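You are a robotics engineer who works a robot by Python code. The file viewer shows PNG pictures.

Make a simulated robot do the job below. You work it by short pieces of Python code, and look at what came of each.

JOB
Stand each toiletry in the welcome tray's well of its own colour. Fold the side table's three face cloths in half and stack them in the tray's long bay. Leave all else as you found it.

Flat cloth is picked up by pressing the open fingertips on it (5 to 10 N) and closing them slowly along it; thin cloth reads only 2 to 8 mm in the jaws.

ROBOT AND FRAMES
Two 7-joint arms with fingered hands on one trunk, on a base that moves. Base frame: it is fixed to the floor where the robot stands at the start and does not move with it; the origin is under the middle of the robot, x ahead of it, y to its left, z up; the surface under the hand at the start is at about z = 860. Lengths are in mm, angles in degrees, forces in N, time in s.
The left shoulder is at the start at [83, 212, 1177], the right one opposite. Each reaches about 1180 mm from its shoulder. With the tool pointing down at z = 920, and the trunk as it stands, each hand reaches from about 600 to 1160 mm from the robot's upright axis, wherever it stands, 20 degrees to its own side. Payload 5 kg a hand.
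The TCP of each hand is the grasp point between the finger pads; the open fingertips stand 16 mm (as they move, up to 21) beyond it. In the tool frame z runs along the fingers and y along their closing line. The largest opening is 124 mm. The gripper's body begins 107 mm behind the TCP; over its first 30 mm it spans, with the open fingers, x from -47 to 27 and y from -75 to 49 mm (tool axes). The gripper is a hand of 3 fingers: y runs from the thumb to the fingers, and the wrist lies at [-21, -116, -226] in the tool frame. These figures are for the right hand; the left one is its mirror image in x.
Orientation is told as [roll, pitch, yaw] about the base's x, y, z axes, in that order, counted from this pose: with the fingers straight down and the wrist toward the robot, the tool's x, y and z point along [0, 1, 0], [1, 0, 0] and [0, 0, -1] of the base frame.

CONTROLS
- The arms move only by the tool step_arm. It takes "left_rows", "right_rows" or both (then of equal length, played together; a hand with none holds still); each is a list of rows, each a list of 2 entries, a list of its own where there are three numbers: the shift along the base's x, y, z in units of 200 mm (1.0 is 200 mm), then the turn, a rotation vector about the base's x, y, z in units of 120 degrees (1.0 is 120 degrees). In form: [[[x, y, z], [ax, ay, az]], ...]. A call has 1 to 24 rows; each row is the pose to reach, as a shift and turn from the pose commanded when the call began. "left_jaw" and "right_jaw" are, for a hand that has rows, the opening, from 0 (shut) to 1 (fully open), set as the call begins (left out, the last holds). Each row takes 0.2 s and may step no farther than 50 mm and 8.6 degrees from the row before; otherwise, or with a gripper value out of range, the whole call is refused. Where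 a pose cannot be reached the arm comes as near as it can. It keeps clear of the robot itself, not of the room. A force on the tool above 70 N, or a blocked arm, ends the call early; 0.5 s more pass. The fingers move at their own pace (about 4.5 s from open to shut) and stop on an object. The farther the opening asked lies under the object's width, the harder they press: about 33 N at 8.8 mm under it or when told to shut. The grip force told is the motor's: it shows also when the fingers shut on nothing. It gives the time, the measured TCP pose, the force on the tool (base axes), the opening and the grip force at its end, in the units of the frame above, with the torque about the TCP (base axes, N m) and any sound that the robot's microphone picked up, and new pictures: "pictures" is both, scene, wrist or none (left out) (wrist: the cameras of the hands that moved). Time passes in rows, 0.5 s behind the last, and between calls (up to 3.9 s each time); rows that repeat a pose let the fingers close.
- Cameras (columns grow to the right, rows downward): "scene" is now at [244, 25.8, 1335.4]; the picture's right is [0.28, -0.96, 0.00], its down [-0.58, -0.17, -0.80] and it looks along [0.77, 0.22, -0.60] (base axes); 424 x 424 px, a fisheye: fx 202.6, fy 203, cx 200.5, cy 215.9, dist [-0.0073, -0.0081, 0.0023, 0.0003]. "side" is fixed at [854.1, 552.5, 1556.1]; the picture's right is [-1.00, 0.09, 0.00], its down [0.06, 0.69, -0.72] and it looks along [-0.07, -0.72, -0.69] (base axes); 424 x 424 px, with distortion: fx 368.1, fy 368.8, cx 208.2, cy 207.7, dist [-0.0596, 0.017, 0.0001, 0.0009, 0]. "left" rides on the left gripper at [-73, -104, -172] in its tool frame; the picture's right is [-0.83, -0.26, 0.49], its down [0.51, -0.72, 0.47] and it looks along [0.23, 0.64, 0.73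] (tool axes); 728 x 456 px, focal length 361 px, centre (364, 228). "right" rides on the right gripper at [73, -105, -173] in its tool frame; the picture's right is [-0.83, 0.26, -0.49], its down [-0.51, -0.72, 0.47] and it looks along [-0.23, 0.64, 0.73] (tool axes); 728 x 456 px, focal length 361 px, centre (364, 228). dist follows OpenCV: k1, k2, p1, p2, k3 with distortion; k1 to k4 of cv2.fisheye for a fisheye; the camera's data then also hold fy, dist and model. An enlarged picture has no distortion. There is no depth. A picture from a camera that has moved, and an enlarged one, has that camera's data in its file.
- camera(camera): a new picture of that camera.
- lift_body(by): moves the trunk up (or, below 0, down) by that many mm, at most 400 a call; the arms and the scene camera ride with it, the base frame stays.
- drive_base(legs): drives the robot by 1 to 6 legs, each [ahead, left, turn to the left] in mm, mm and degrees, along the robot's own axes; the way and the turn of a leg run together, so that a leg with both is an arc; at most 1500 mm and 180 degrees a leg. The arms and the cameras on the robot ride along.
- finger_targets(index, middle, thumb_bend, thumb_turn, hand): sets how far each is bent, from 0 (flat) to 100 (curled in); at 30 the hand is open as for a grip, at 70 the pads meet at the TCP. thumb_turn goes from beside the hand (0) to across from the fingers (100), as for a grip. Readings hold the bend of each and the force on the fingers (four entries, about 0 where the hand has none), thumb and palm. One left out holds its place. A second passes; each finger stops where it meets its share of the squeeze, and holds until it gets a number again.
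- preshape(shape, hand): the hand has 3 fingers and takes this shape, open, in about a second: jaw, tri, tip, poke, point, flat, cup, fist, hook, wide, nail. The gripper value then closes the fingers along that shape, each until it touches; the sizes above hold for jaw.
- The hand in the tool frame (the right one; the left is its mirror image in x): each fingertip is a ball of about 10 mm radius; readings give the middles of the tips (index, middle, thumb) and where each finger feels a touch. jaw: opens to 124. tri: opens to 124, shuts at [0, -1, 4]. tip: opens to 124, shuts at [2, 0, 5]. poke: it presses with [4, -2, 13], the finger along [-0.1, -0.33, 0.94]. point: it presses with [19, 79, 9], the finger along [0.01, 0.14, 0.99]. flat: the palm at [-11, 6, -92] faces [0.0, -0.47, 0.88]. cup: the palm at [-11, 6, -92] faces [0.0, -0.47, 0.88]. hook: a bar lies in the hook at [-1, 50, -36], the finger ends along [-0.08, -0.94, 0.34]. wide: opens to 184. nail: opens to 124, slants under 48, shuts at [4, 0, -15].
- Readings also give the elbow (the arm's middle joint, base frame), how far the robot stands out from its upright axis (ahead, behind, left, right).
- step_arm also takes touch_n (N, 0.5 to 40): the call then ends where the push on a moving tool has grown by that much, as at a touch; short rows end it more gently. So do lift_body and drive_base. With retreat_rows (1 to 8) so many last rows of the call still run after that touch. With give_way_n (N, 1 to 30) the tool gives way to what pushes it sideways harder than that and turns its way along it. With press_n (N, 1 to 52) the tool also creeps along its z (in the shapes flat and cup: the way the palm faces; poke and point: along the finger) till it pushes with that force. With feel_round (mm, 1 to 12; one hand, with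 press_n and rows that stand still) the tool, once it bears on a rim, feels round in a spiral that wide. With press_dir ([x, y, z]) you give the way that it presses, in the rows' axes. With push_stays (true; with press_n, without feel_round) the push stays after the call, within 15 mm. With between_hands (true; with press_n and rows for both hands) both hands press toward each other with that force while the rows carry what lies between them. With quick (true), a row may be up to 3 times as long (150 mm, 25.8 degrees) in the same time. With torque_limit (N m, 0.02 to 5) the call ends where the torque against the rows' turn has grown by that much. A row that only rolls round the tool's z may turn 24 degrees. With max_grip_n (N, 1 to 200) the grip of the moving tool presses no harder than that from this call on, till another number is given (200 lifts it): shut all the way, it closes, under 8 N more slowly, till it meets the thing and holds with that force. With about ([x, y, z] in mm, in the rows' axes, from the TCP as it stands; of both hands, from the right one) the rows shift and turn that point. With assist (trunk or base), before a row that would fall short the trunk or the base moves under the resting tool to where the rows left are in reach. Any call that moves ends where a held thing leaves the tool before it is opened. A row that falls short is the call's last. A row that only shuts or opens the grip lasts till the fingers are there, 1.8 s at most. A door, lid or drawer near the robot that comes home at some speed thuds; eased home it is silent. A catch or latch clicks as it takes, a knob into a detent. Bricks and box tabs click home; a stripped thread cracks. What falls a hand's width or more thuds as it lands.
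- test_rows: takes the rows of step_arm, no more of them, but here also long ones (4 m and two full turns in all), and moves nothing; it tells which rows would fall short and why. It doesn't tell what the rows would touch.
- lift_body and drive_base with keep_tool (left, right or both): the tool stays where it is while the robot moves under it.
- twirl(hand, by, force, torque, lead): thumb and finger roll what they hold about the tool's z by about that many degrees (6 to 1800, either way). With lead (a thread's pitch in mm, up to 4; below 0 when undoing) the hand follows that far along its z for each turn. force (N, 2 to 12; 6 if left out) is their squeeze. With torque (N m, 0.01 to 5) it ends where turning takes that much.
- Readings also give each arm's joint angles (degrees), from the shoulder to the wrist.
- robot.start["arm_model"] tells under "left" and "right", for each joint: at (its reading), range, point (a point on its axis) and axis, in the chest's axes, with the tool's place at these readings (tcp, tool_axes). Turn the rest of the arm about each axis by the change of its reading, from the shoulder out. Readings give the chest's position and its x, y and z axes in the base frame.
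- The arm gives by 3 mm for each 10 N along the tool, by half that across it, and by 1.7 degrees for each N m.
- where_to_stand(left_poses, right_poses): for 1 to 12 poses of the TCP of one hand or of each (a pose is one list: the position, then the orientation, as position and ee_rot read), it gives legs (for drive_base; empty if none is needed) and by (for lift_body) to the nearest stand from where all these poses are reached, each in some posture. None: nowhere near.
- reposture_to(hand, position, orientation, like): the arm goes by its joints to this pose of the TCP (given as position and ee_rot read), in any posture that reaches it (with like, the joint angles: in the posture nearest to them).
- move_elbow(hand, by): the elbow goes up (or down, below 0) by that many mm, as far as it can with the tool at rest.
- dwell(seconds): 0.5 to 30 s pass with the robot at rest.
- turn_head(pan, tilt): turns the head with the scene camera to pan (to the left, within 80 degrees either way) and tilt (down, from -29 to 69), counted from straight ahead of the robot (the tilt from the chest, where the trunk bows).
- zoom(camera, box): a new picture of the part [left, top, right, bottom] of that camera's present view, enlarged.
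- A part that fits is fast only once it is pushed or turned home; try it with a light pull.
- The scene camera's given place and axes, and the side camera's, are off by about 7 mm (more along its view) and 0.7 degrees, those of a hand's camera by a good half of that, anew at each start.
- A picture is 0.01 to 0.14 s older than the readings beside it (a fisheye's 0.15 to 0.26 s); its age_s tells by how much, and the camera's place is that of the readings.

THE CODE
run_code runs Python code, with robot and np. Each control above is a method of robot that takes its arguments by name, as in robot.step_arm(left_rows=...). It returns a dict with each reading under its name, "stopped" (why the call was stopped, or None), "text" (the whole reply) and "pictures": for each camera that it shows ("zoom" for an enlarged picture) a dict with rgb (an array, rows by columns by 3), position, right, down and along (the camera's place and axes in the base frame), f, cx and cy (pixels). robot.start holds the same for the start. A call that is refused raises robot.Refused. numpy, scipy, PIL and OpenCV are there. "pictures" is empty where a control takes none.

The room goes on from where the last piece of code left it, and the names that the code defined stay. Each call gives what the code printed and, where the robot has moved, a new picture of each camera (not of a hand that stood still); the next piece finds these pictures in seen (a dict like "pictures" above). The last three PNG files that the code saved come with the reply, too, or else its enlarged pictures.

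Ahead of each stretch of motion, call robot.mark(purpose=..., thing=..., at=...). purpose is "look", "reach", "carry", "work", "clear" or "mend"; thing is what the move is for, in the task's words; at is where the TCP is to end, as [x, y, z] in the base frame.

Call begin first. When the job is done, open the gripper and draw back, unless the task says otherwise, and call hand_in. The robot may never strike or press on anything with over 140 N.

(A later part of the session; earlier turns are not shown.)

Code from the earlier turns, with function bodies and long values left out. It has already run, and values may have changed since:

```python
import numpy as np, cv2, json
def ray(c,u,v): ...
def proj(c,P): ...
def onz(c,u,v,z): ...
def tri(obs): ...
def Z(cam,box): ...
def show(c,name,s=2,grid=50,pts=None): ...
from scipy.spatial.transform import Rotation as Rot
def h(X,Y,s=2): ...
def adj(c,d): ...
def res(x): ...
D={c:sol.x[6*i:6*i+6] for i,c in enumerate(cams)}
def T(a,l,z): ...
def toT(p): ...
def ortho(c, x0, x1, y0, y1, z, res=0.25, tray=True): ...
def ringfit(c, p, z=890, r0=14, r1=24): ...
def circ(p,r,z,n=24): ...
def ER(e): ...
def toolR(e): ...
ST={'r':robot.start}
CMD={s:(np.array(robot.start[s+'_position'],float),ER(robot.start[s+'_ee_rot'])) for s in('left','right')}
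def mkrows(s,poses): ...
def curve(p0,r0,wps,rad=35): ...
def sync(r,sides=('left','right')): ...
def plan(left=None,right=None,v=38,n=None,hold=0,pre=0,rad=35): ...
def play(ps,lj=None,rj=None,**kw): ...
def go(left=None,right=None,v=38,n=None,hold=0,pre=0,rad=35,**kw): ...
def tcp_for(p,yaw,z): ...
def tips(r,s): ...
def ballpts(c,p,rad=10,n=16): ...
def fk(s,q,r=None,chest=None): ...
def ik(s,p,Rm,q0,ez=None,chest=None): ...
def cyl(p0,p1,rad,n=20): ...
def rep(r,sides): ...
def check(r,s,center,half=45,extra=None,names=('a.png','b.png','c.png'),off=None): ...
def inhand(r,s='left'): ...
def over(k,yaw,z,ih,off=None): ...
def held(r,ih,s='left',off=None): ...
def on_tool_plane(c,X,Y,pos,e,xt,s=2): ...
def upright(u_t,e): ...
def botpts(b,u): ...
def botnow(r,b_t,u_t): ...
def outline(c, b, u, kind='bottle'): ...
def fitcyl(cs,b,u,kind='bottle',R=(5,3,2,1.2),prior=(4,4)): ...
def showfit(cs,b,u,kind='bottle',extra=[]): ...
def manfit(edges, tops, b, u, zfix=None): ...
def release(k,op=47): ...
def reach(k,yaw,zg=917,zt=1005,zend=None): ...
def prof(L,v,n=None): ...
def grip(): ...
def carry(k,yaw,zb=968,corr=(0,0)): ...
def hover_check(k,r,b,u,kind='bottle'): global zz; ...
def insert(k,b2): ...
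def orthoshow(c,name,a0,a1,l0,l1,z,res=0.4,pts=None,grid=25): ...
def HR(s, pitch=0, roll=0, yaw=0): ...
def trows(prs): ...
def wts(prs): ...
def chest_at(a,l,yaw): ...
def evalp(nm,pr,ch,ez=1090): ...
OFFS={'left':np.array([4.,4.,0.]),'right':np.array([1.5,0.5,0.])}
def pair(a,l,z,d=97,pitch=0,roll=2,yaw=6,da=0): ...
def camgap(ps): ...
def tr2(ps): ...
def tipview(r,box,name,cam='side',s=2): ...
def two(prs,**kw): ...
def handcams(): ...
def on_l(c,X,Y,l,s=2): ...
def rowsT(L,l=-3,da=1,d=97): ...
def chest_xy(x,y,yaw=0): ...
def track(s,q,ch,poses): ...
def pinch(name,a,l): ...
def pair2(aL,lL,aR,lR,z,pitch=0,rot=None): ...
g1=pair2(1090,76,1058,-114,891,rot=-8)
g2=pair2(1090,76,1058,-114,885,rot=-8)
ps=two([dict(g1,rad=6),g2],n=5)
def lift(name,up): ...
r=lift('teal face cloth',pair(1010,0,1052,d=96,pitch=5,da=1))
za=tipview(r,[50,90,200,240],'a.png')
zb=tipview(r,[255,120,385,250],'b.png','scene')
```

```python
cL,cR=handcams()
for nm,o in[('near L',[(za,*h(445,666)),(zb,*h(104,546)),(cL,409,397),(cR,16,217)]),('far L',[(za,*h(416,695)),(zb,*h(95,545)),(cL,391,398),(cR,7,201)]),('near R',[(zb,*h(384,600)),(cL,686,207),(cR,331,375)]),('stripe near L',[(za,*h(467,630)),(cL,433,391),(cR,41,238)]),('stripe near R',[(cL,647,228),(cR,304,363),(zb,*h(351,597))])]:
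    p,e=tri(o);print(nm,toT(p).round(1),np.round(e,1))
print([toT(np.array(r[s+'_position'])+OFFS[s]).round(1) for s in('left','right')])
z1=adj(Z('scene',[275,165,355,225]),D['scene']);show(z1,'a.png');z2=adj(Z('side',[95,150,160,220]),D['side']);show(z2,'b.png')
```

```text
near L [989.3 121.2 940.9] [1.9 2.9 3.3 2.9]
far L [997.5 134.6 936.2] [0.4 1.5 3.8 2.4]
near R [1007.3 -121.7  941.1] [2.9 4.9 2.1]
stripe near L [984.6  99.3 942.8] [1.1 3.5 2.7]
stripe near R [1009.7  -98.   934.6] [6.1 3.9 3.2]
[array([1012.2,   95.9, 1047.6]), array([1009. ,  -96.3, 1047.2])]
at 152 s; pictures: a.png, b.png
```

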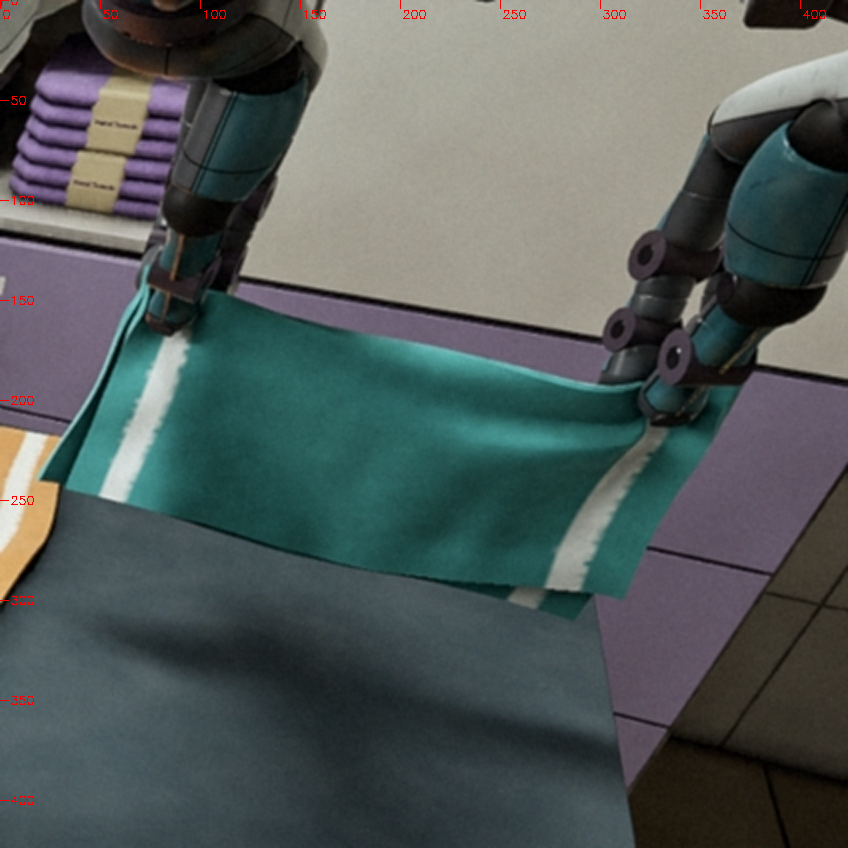

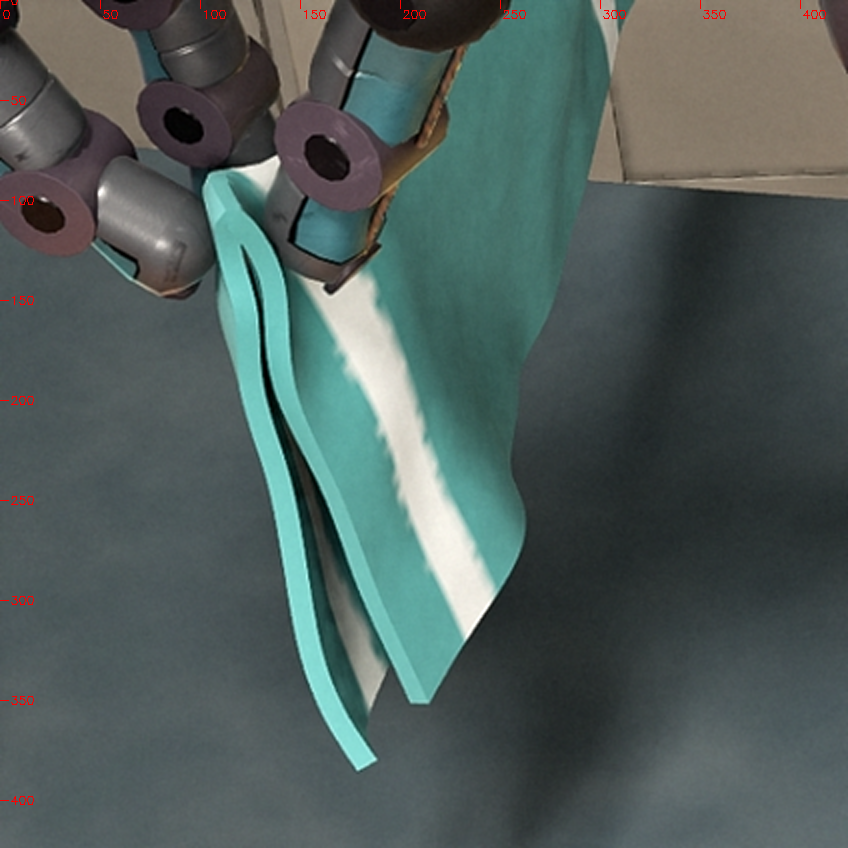

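```python
robot.mark(purpose='carry',thing='teal face cloth',at=list(pair(553,-6,909)['left'][0]))
r=robot.drive_base(legs=[[-205,0,0]]); ST['r']=r; sync(r); print(r['robot x, y, heading'],r['stopped'],[toT(np.array(r[s+'_position'])+OFFS[s]).round(1) for s in('left','right')])
assert not r['stopped']
ps=two([dict(pair(740,-7,1052,pitch=8,da=1,d=96),rad=40),dict(pair(644,-6,1052,pitch=14,da=2,d=96),rad=22),pair(644,-6,1008,pitch=17,da=2,d=96)],n=12)
lay=[pair(610,-6,980,pitch=17,d=96),pair(575,-6,950,pitch=17,d=96),pair(552,-6,908,pitch=18,d=96)]
t=tr2({s:ps[s]+[p[s] for p in lay] for s in ps}); print(camgap(ps),t); assert t.startswith('every')
r=play(ps)
za=tipview(r,[235,125,345,235],'a.png'); zb=tipview(r,[215,170,345,300],'b.png','scene')
```

```text
[-137.0, -0.0, 0.3] None [array([ 814.3,   54.2, 1047.3]), array([ 812.3, -137.8, 1047.3])]
69.0 every row is in reach
left fingertips at the last pose, as now bent (base frame): [[558.0, -47.0, 904.0], [569.0, -27.0, 910.0], [543.0, -32.0, 901.0]]
right fingertips at the last pose, as now bent (base frame): [[527.0, -205.0, 909.0], [525.0, -234.0, 913.0], [509.0, -216.0, 906.0]]
t 157.8 stopped None
left [645.6, -57.3, 1008.1] [0.0, -17.0, -19.1] F [0.2, -0.1, 0.3] open 2.9 grip 24.8 ff [0.1, 0.0, 0.0, 0.1, 0.0, 0.0] err [-0.4  0.4  0.1]
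right [603.2, -237.0, 1012.3] [0.4, -16.9, -6.4] F [0.0, 0.0, -0.4] open 0.4 grip 25.7 ff [0.1, 0.0, 0.1, 0.1, 0.0, 0.0] err [-0.9  0.1  0.8]
  elbows [366.1, 435.7, 1091.1] [209.0, -602.0, 1059.0] q [[109.0, 31.6, -73.2, 113.0, 37.6, -74.8, 60.5], [92.7, 58.3, -53.0, 127.4, -144.6, 85.5, -116.0]]
at 159 s; pictures: scene, right, left, side, a.png, b.png
```

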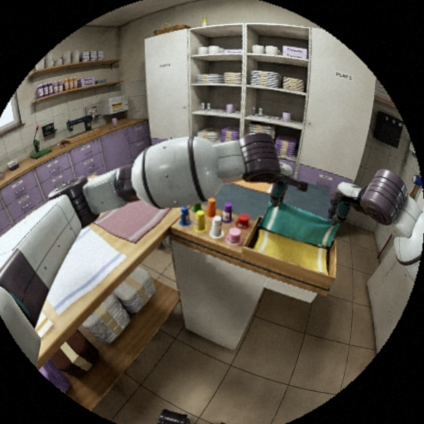

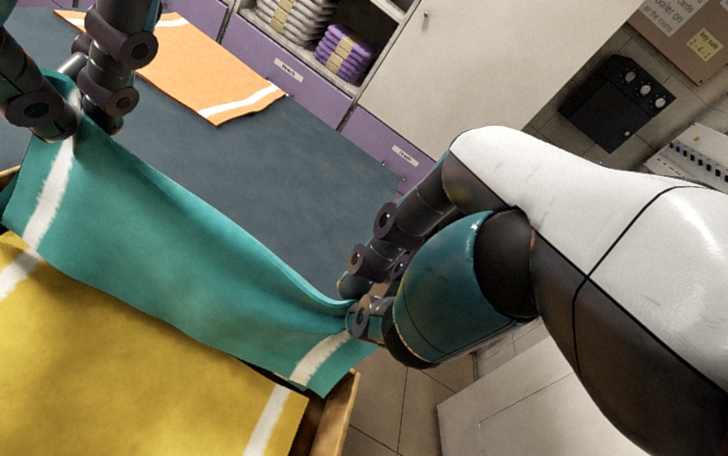

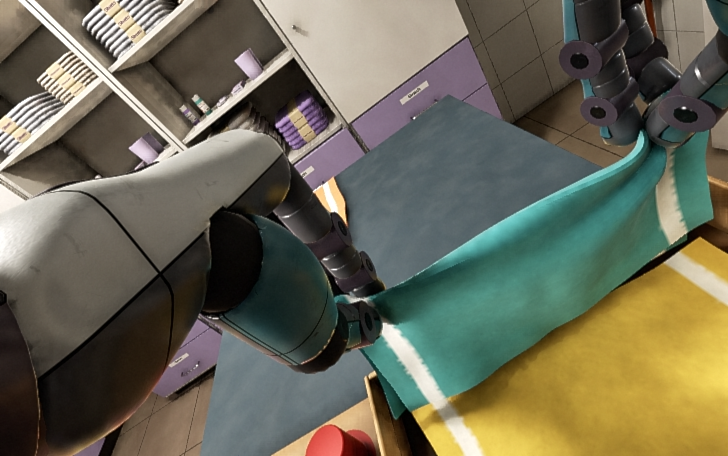

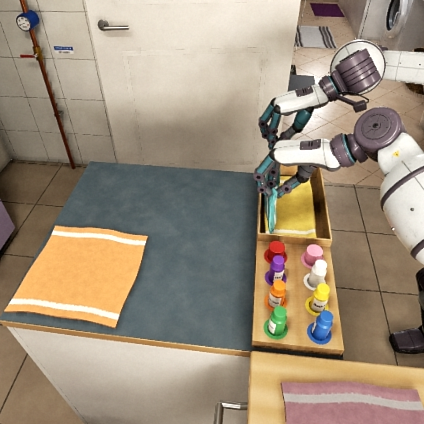

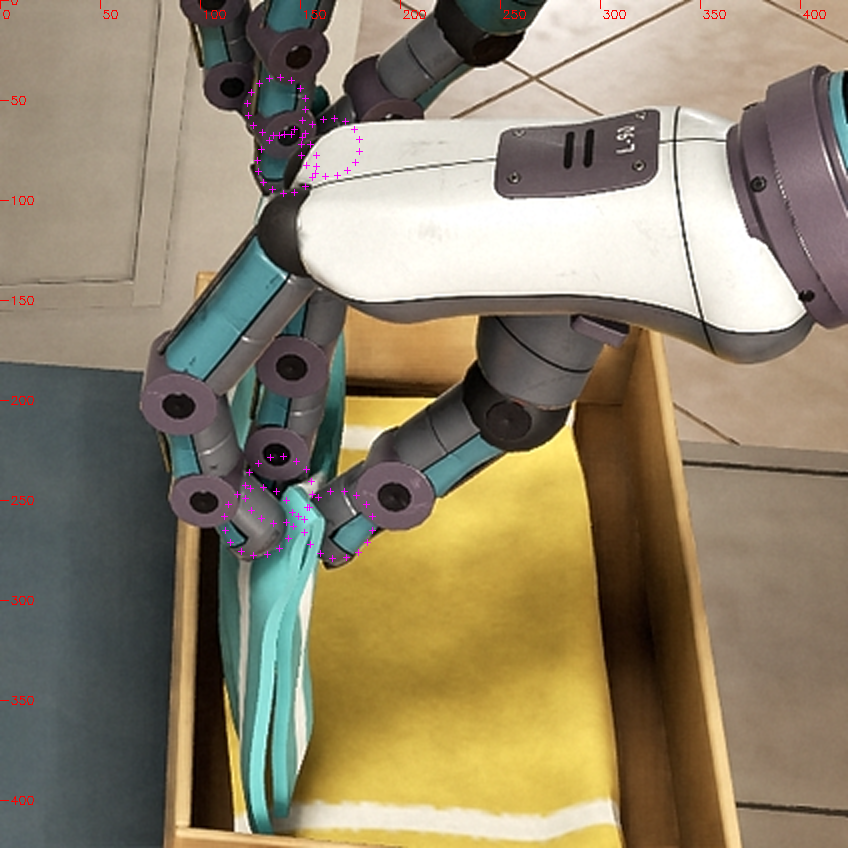

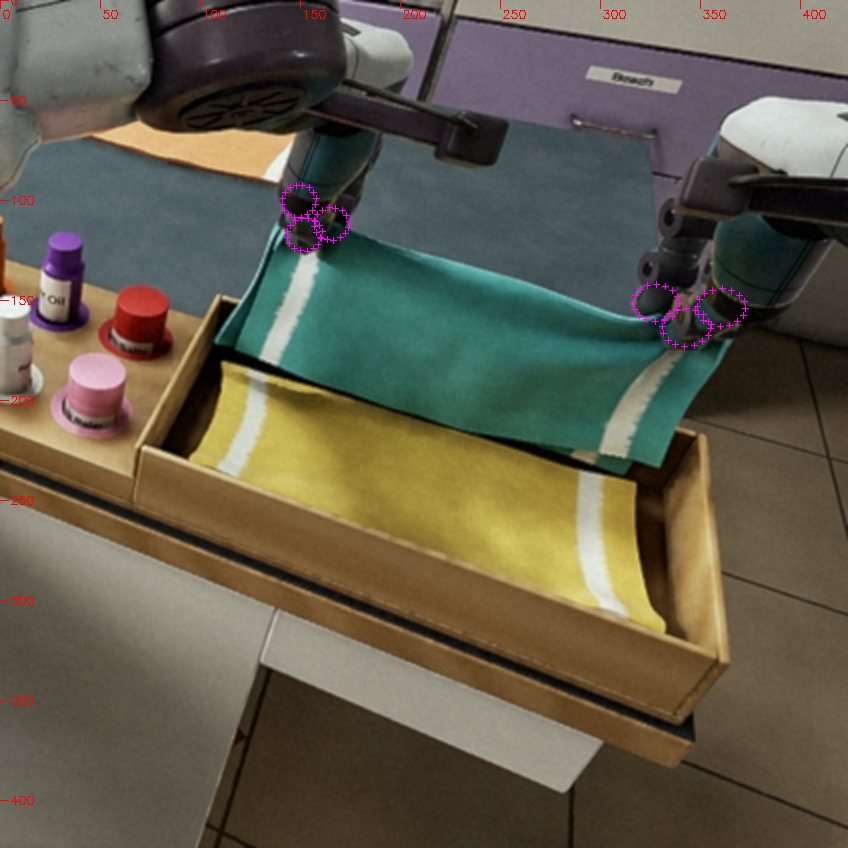

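```python
cL,cR=handcams()
for nm,o in[('near L',[(za,*h(281,815)),(zb,*h(235,349)),(cL,410,411),(cR,21,238)]),('far L',[(za,*h(262,832)),(zb,*h(215,344)),(cL,396,419),(cR,1,222)]),('near R',[(zb,*h(660,467)),(cL,712,217),(cR,323,398)]),('far R',[(zb,*h(626,475)),(cL,687,241),(cR,305,394)])]:
    p,e=tri(o);print(nm,toT(p).round(1),np.round(e,1))
```

```text
near L [639.9 114.  895. ] [ 2.1  4.5  6.7 10.5]
far L [642.1 127.2 895.6] [6.1 4.7 5.6 8. ]
near R [ 650.6 -130.6  894.8] [2.4 3.1 3.3]
far R [ 659.6 -120.7  873.3] [3.2 4.6 4.1]
at 159 s; pictures: none, as the robot has not moved
```

```python
r=play(rowsT([(651,1004,17),(658,997,16),(655,992,15),(645,988,14),(633,983,14),(620,976,14),(607,967,14),(594,956,15),(581,943,16),(569,929,17),(560,916,18),(556,908,18)],l=-6,da=2,d=96))
za=tipview(r,[245,140,355,250],'a.png'); zb=tipview(r,[215,180,345,310],'b.png','scene')
```

```text
t 161.6 stopped None
left [559.7, -38.6, 908.1] [-0.1, -18.0, -18.8] F [0.2, 0.0, 0.3] open 2.9 grip 25.0 ff [0.1, 0.1, 0.1, 0.1, 0.0, 0.0] err [-0.5 -0.2  0.1]
right [517.8, -217.9, 911.5] [0.1, -18.2, -6.3] F [0.2, 0.0, -0.1] open 0.4 grip 25.0 ff [0.1, 0.1, 0.0, 0.0, 0.0, 0.0] err [-0.4 -0.1  0. ]
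  elbows [324.9, 474.1, 1032.1] [157.1, -620.1, 1027.0] q [[99.6, 36.9, -78.4, 125.5, 24.0, -75.9, 69.1], [80.6, 62.4, -58.4, 138.9, -159.5, 84.6, -105.3]]
at 162 s; pictures: scene, right, left, side, a.png, b.png
```

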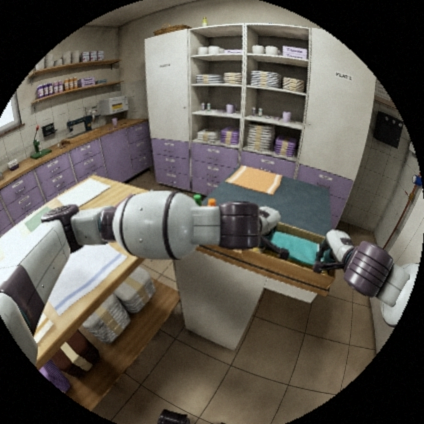

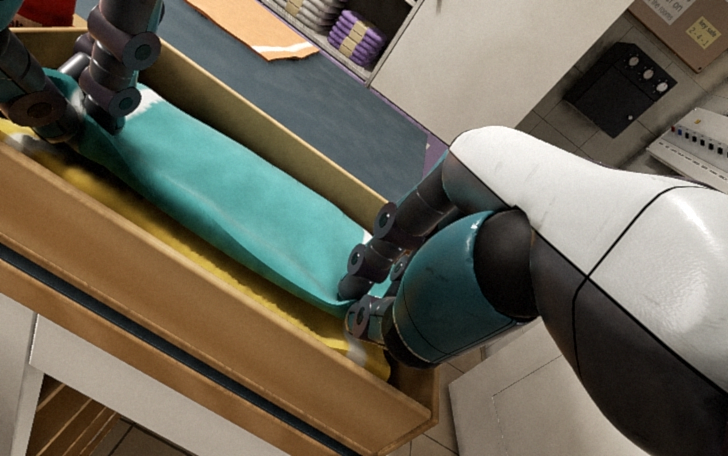

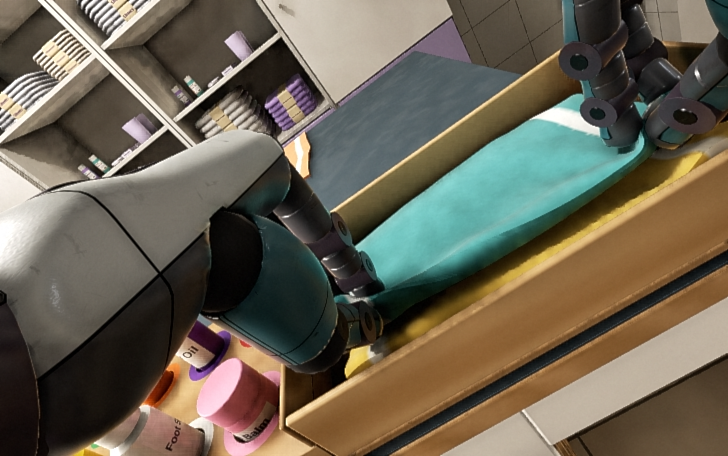

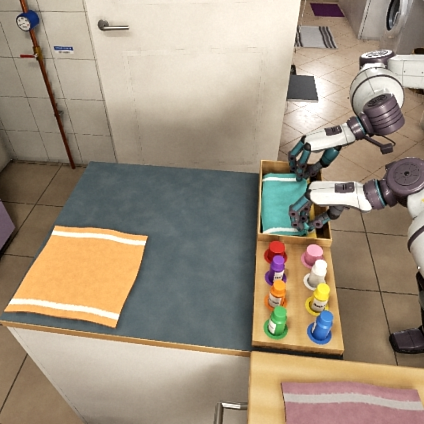

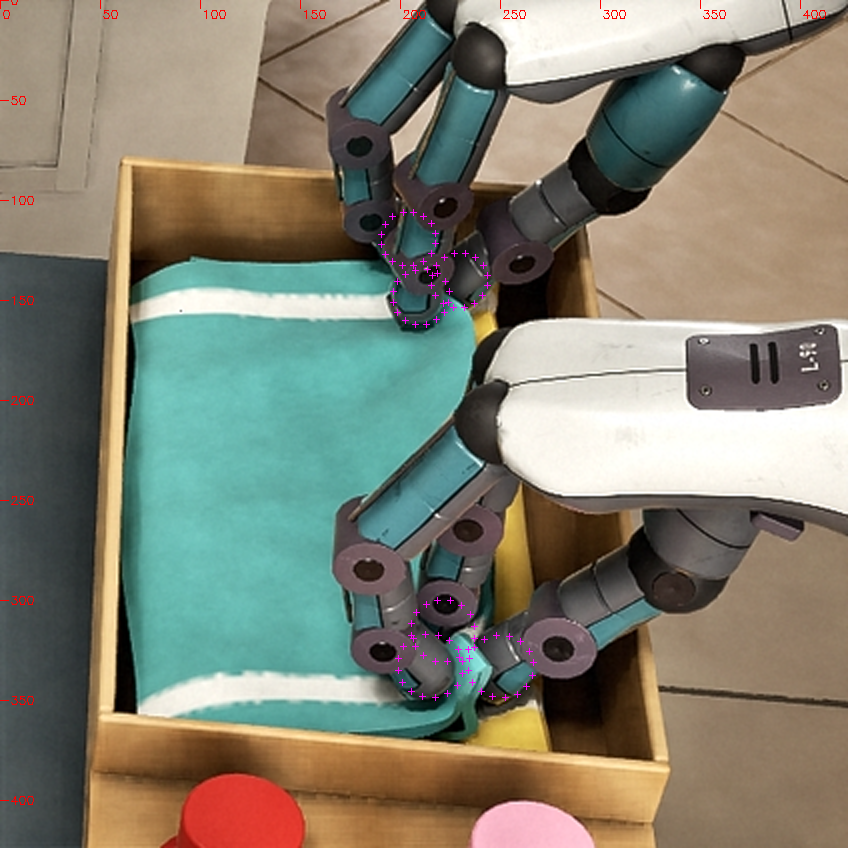

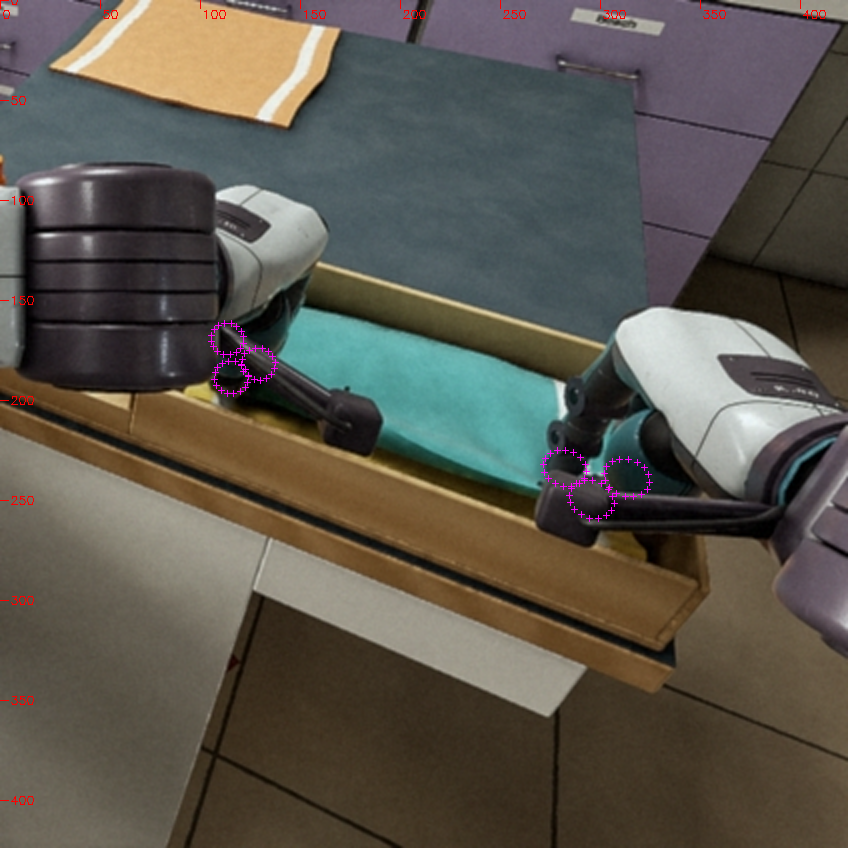

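```python
r=play(rowsT([(552,909,18),(548,910,18),(547,910,18)],l=-6,da=2,d=96))
za=tipview(r,[245,140,355,250],'c.png')
robot.mark(purpose='clear',thing='teal face cloth',at=list(pair(580,-3,995)['left'][0]))
r=play(rowsT([(547,910,18),(547,912,18),(547,916,17),(547,925,15),(548,940,12),(552,960,8),(560,978,4),(572,990,1),(580,995,0)],l=-6,da=2,d=96),lj=16,rj=16)
za=adj(Z('side',[245,145,345,245]),D['side']);show(za,'a.png'); zb=adj(Z('scene',[220,195,340,315]),D['scene']);show(zb,'b.png')
```

```text
t 162.5 stopped None
left [550.9, -36.6, 910.2] [-0.1, -18.0, -18.8] F [0.5, 0.0, 0.4] open 2.9 grip 24.8 ff [0.0, 0.1, 0.0, 0.1, 0.0, 0.1] err [-0.5 -0.2  0.2]
right [509.6, -215.6, 913.7] [0.1, -18.2, -6.3] F [0.3, 0.2, -0.2] open 0.4 grip 25.2 ff [0.1, 0.1, 0.1, 0.0, 0.0, 0.1] err [0.2 0.3 0.2]
  elbows [323.1, 477.0, 1030.9] [155.9, -621.0, 1026.9] q [[99.4, 37.4, -78.2, 126.8, 24.0, -76.8, 69.3], [80.5, 62.6, -58.3, 140.0, -159.5, 85.6, -104.9]]
t 165.3 stopped None
left [583.2, -44.1, 995.3] [-2.1, -0.2, -18.7] F [-0.3, -0.1, 0.1] open 16.6 grip 0.0 ff [0.0, 0.1, 0.0, 0.0, 0.0, 0.1] err [-0.4 -0.5  0.3]
right [541.6, -223.1, 998.6] [2.1, -0.1, -6.5] F [0.2, 0.1, -0.1] open 15.5 grip 0.0 ff [0.0, 0.0, 0.1, 0.1, 0.0, 0.0] err [-0.   0.   0.1]
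  elbows [369.9, 434.2, 1103.1] [216.8, -598.1, 1065.0] q [[110.5, 31.2, -71.2, 113.3, 55.1, -84.6, 58.7], [94.1, 57.4, -50.4, 127.5, -126.6, 94.9, -115.8]]
at 165 s; pictures: scene, right, left, side, c.png, a.png, b.png
```

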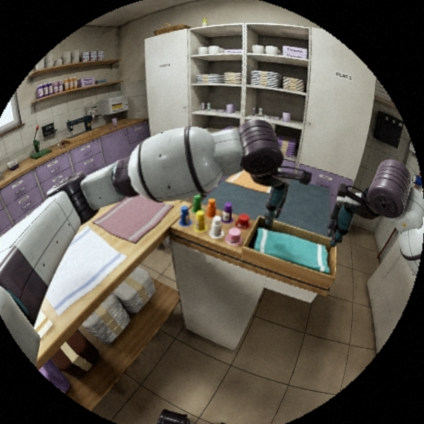

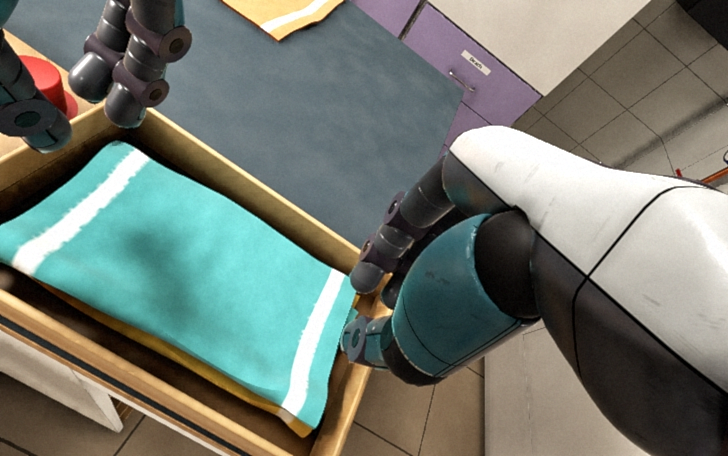

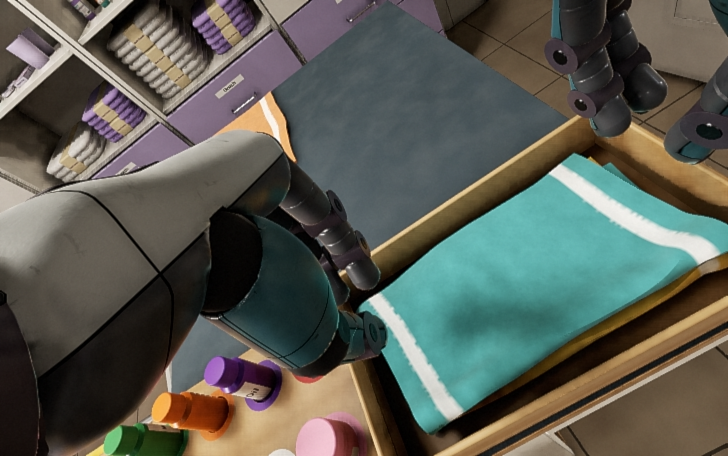

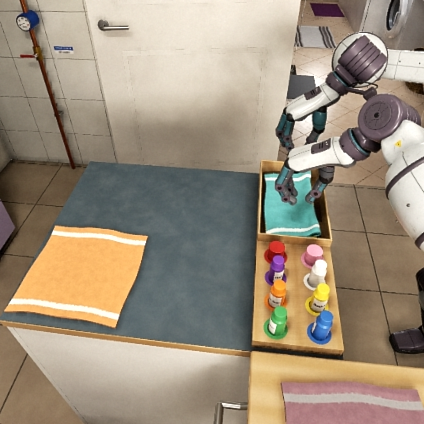

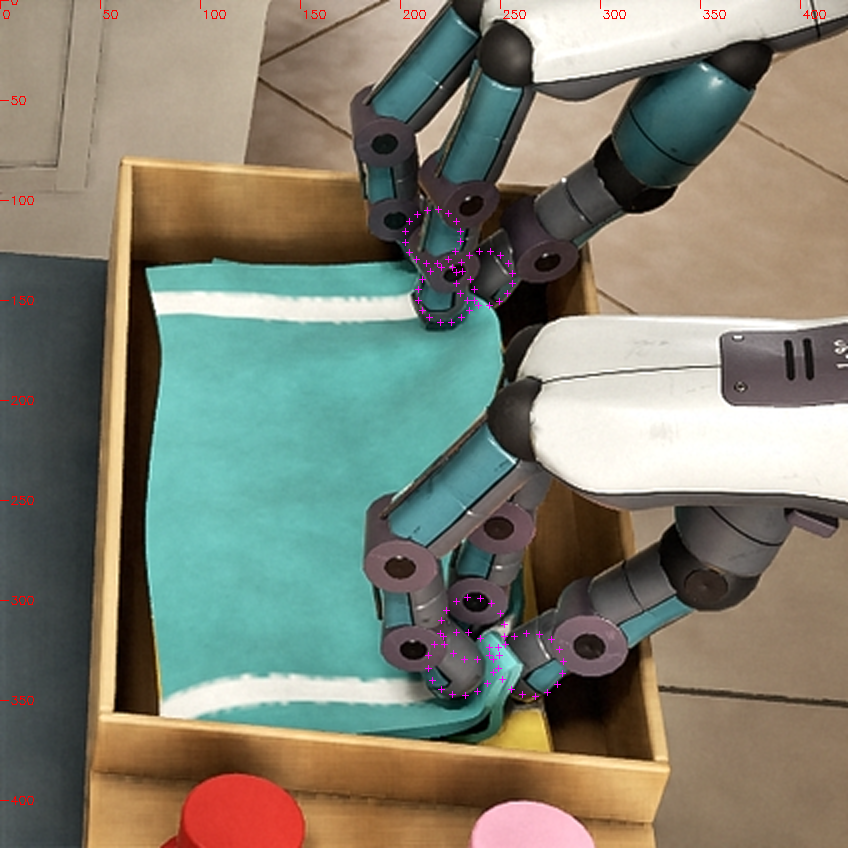

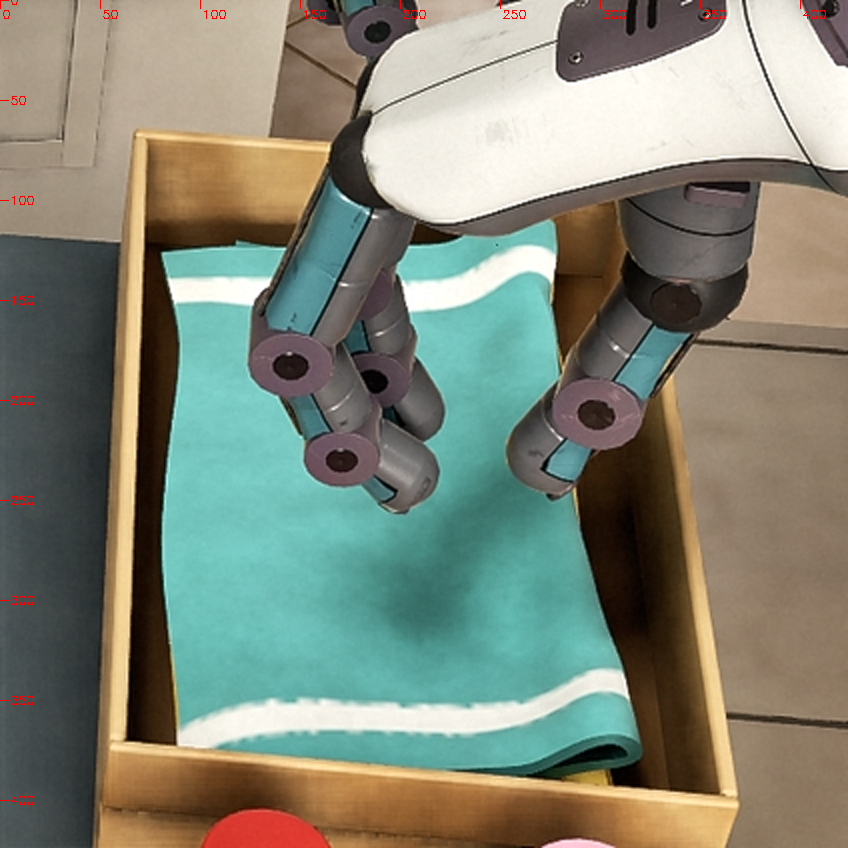

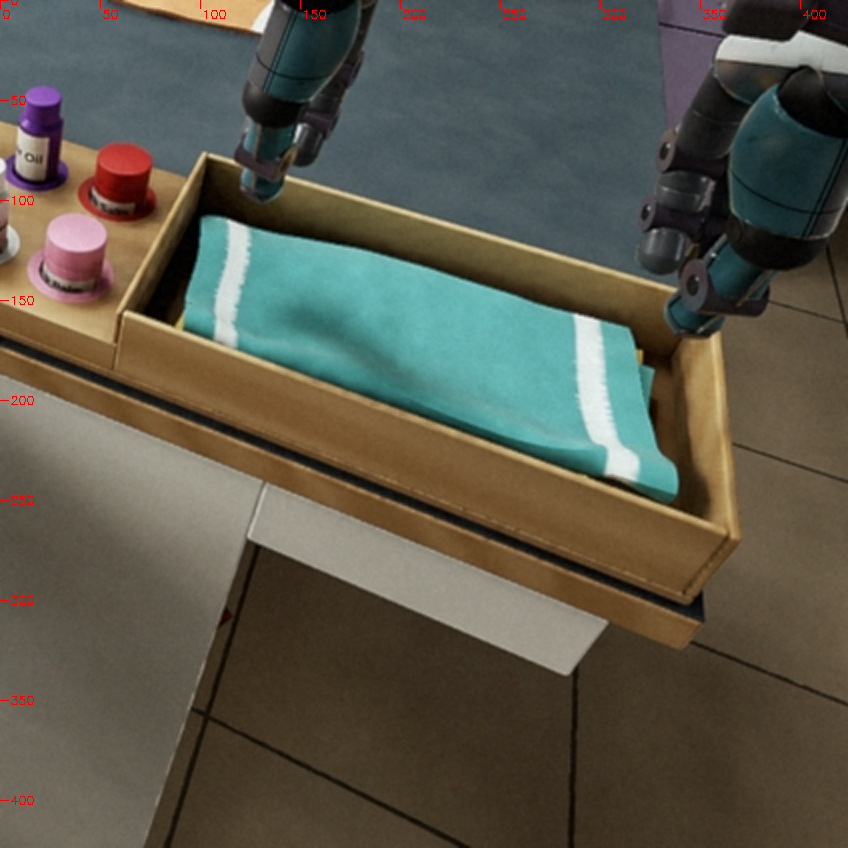

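```python
cL,cR=handcams()
P_={}
for nm,o in[('top R',[(za,*h(162,252)),(zb,*h(629,326)),(cL,574,153)]),('bottom R',[(za,*h(237,242)),(zb,*h(655,368)),(cL,610,163)]),('top L',[(zb,*h(203,216)),(cR,114,142),(cL,360,305)]),('stripe R',[(za,*h(169,290)),(zb,*h(588,317)),(cL,556,169),(cR,339,272)]),('fold L',[(za,*h(640,750)),(cL,428,432),(zb,*h(186,330))]),('fold R',[(za,*h(552,228)),(cR,316,422),(zb,*h(677,480))])]:
    p,e=tri(o);P_[nm]=p;print(nm,toT(p).round(1),np.round(e,1))
print(np.linalg.norm(P_['top R']-P_['bottom R']))
z1=Z('left',[520,110,728,290]);show(z1,'a.png',s=1.5);z2=Z('right',[0,110,220,300]);show(z2,'b.png',s=1.5)
```

```text
top R [ 659.  -113.3  887. ] [1.7 2.7 4.2]
bottom R [ 633.3 -126.2  883.7] [1.5 3.3 4.6]
top L [646.4 127.3 881.4] [2.2 4.2 4.5]
stripe R [656.1 -94.3 885.9] [1.8 1.8 5.  2.7]
fold L [523.8 109.  898.7] [1.6 2.1 1.9]
fold R [ 530.6 -127.5  903.9] [2.8 1.9 2.8]
28.91936644155782
at 165 s; pictures: a.png, b.png
```

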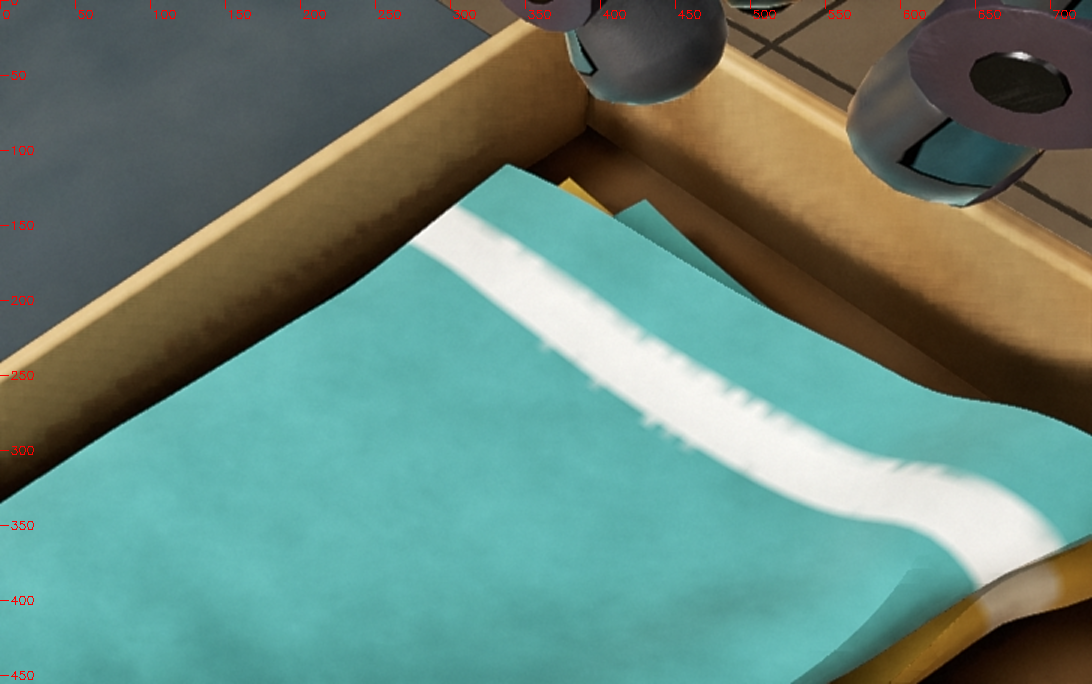

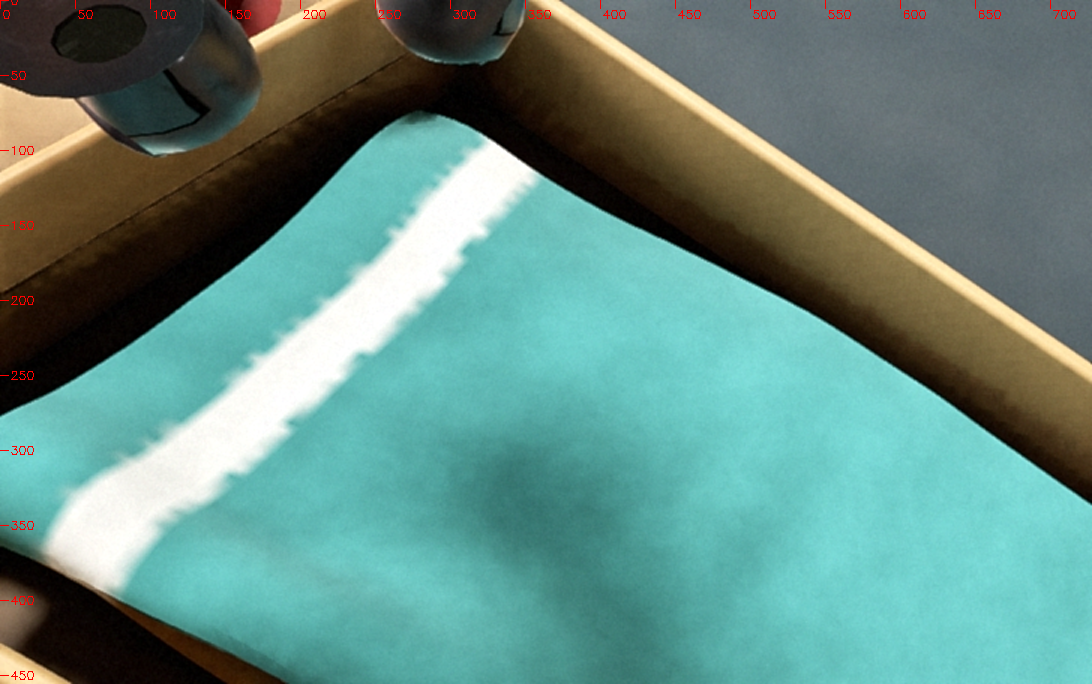

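```python
def RP(a,l,z,pitch=0,roll=1,yaw=6): return (T(a,l,z)-OFFS['right'],HR('right',pitch,roll,yaw))
robot.mark(purpose='mend',thing='even up the teal face cloth',at=list(RP(577,-91,901)[0]))
r=go(right=[RP(594,-92,960),RP(595,-88,907)],n=6)
r=play({'right':[CMD['right']]*5},press_n=2)
print(toT(np.array(r['right_position'])+OFFS['right']))
p,R=CMD['right']
r=play({'right':[(p+T(-d,-d*.17,0),R) for d in(2,5,8)]},press_n=2)
print(toT(np.array(r['right_position'])+OFFS['right']))
za=adj(Z('side',[245,145,345,245]),D['side']);show(za,'a.png'); z1=Z('left',[420,100,728,330]);show(z1,'b.png',s=1.5)
```

```text
t 166.9 stopped None
right [560.9, -212.5, 910.9] [1.3, -0.2, -6.6] F [-0.1, 0.0, 0.1] open 15.5 grip 0.1 ff [0.0, 0.0, 0.0, 0.0, 0.0, 0.0] err [-0.4  0.7  0.4]
  elbows [369.0, 434.0, 1102.9] [212.0, -589.0, 1027.8] q [[87.9, 55.8, -55.3, 125.0, -135.9, 88.8, -114.9]]
t 168.2 stopped None
right [561.0, -212.7, 907.3] [1.3, -0.3, -6.5] F [-0.1, 0.3, 0.3] open 15.5 grip 0.0 ff [0.0, 0.1, 0.0, 0.1, 0.1, 0.1] err [0. 0. 0.]
  elbows [369.0, 434.0, 1102.9] [211.0, -589.0, 1026.8] q [[87.6, 55.8, -55.4, 124.9, -136.3, 88.5, -114.8]]
[594.61947944 -87.60801717 903.8       ]
t 169.2 stopped None
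right [552.6, -212.5, 904.9] [1.3, -0.3, -6.5] F [0.5, 0.4, 0.6] open 15.5 grip 0.1 ff [0.0, 0.1, 0.1, 0.1, 0.1, 0.1] err [0. 0. 0.]
  elbows [369.0, 434.0, 1102.9] [207.0, -592.1, 1027.1] q [[87.1, 56.4, -55.5, 126.1, -136.5, 88.6, -114.1]]
[586.37958187 -89.25242833 901.4       ]
at 169 s; pictures: scene, right, side, a.png, b.png
```

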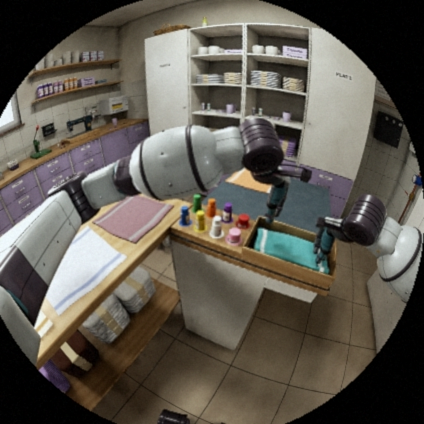

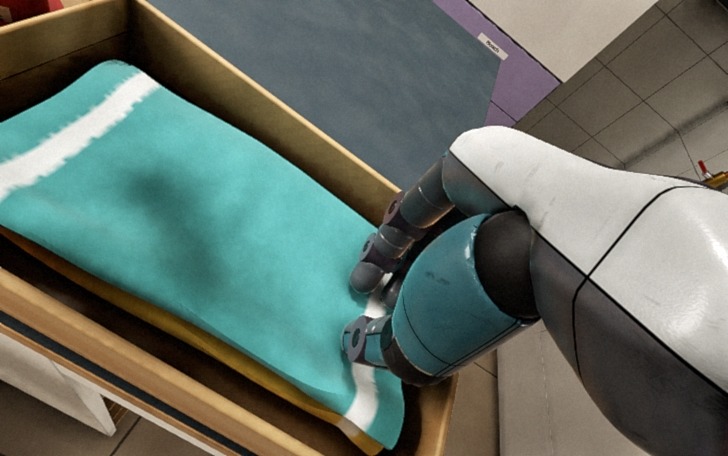

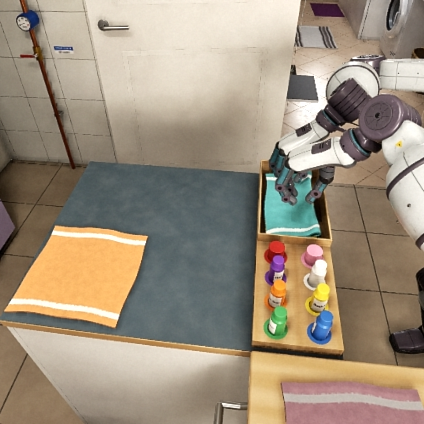

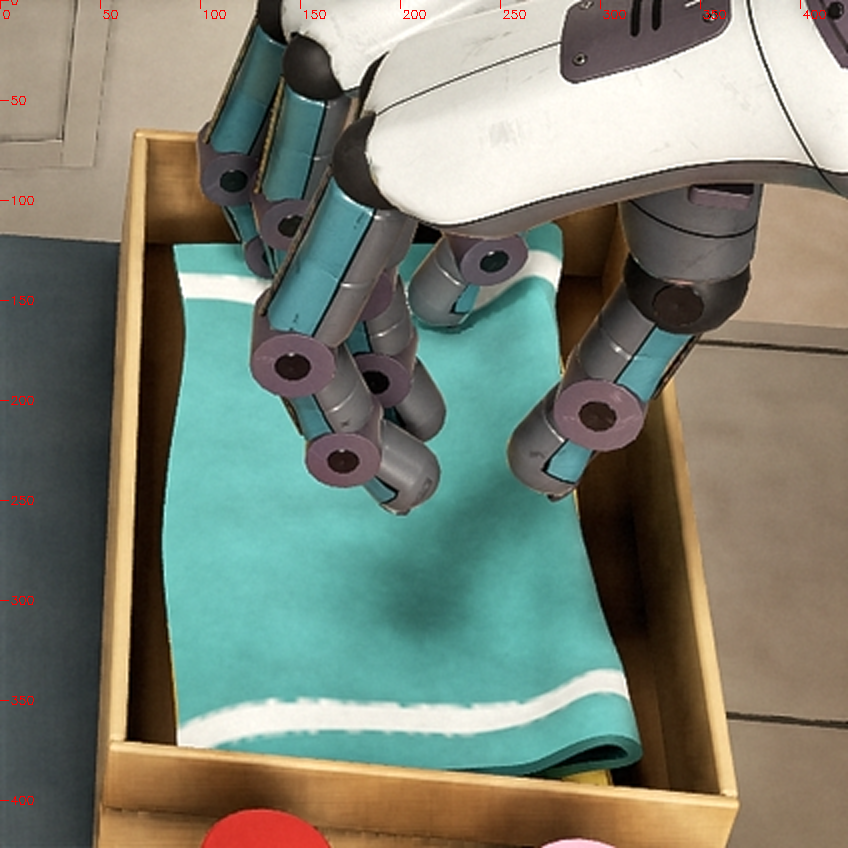

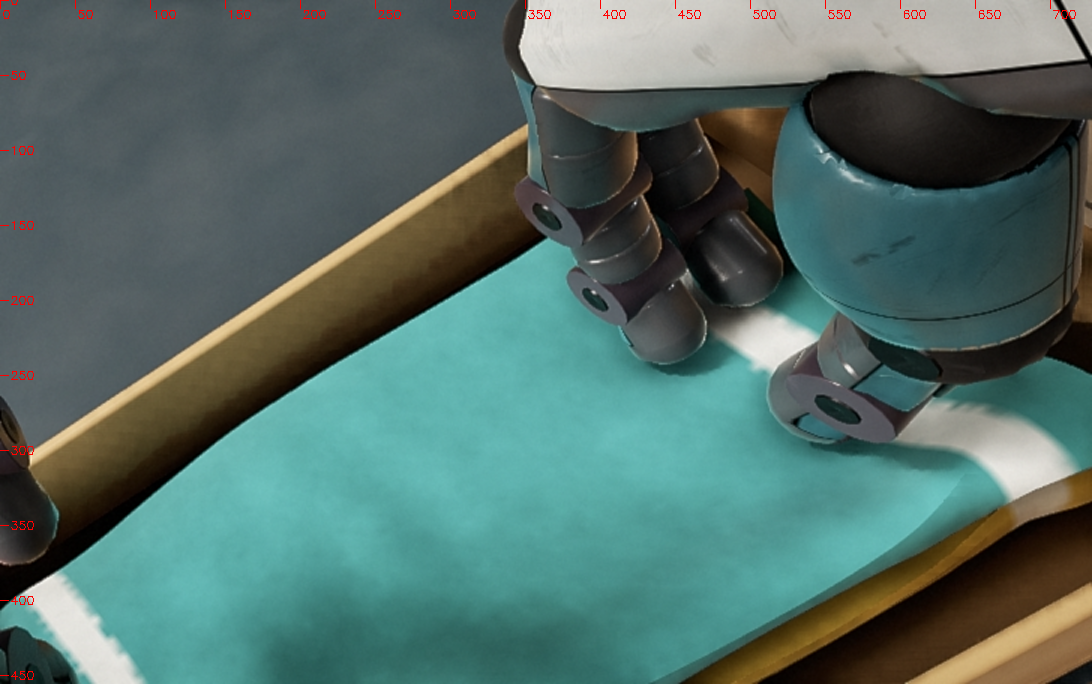

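```python
p,R=CMD['right']
r=play({'right':[(p+T(-d,-d*.17,-0.8),R) for d in(3,7,11,13)]})
za=adj(Z('side',[245,145,345,245]),D['side']);show(za,'c.png')
robot.mark(purpose='clear',thing='teal face cloth',at=list(pair(580,-6,995,d=96,da=2)['right'][0]))
p,R=CMD['right']
r=go(right=[(p+[0,0,40],R),pair(580,-6,995,d=96,da=2)['right']],n=5)
za=adj(Z('side',[245,145,345,245]),D['side']);show(za,'a.png'); z1=Z('left',[520,110,728,290]);show(z1,'b.png',s=1.5)
```

```text
t 170.2 stopped None
right [540.2, -212.0, 904.7] [1.3, -0.4, -6.6] F [0.6, -0.1, 0.2] open 17.2 grip 0.0 ff [0.1, 0.1, 0.0, 0.1, 0.1, 0.1] err [ 0.8 -0.2  0.6]
  elbows [369.0, 434.0, 1102.9] [201.0, -596.0, 1028.1] q [[86.6, 57.2, -55.4, 127.9, -136.6, 89.0, -113.1]]
t 171.6 stopped None
right [541.6, -222.7, 998.2] [1.7, -0.1, -6.5] F [-0.1, 0.3, -0.4] open 17.2 grip 0.0 ff [0.0, 0.1, 0.0, 0.1, 0.0, 0.0] err [-0.   0.4 -0.3]
  elbows [369.0, 434.0, 1102.9] [218.0, -597.0, 1064.0] q [[94.1, 57.2, -50.5, 127.5, -126.9, 95.3, -115.9]]
at 172 s; pictures: scene, right, side, c.png, a.png, b.png
```

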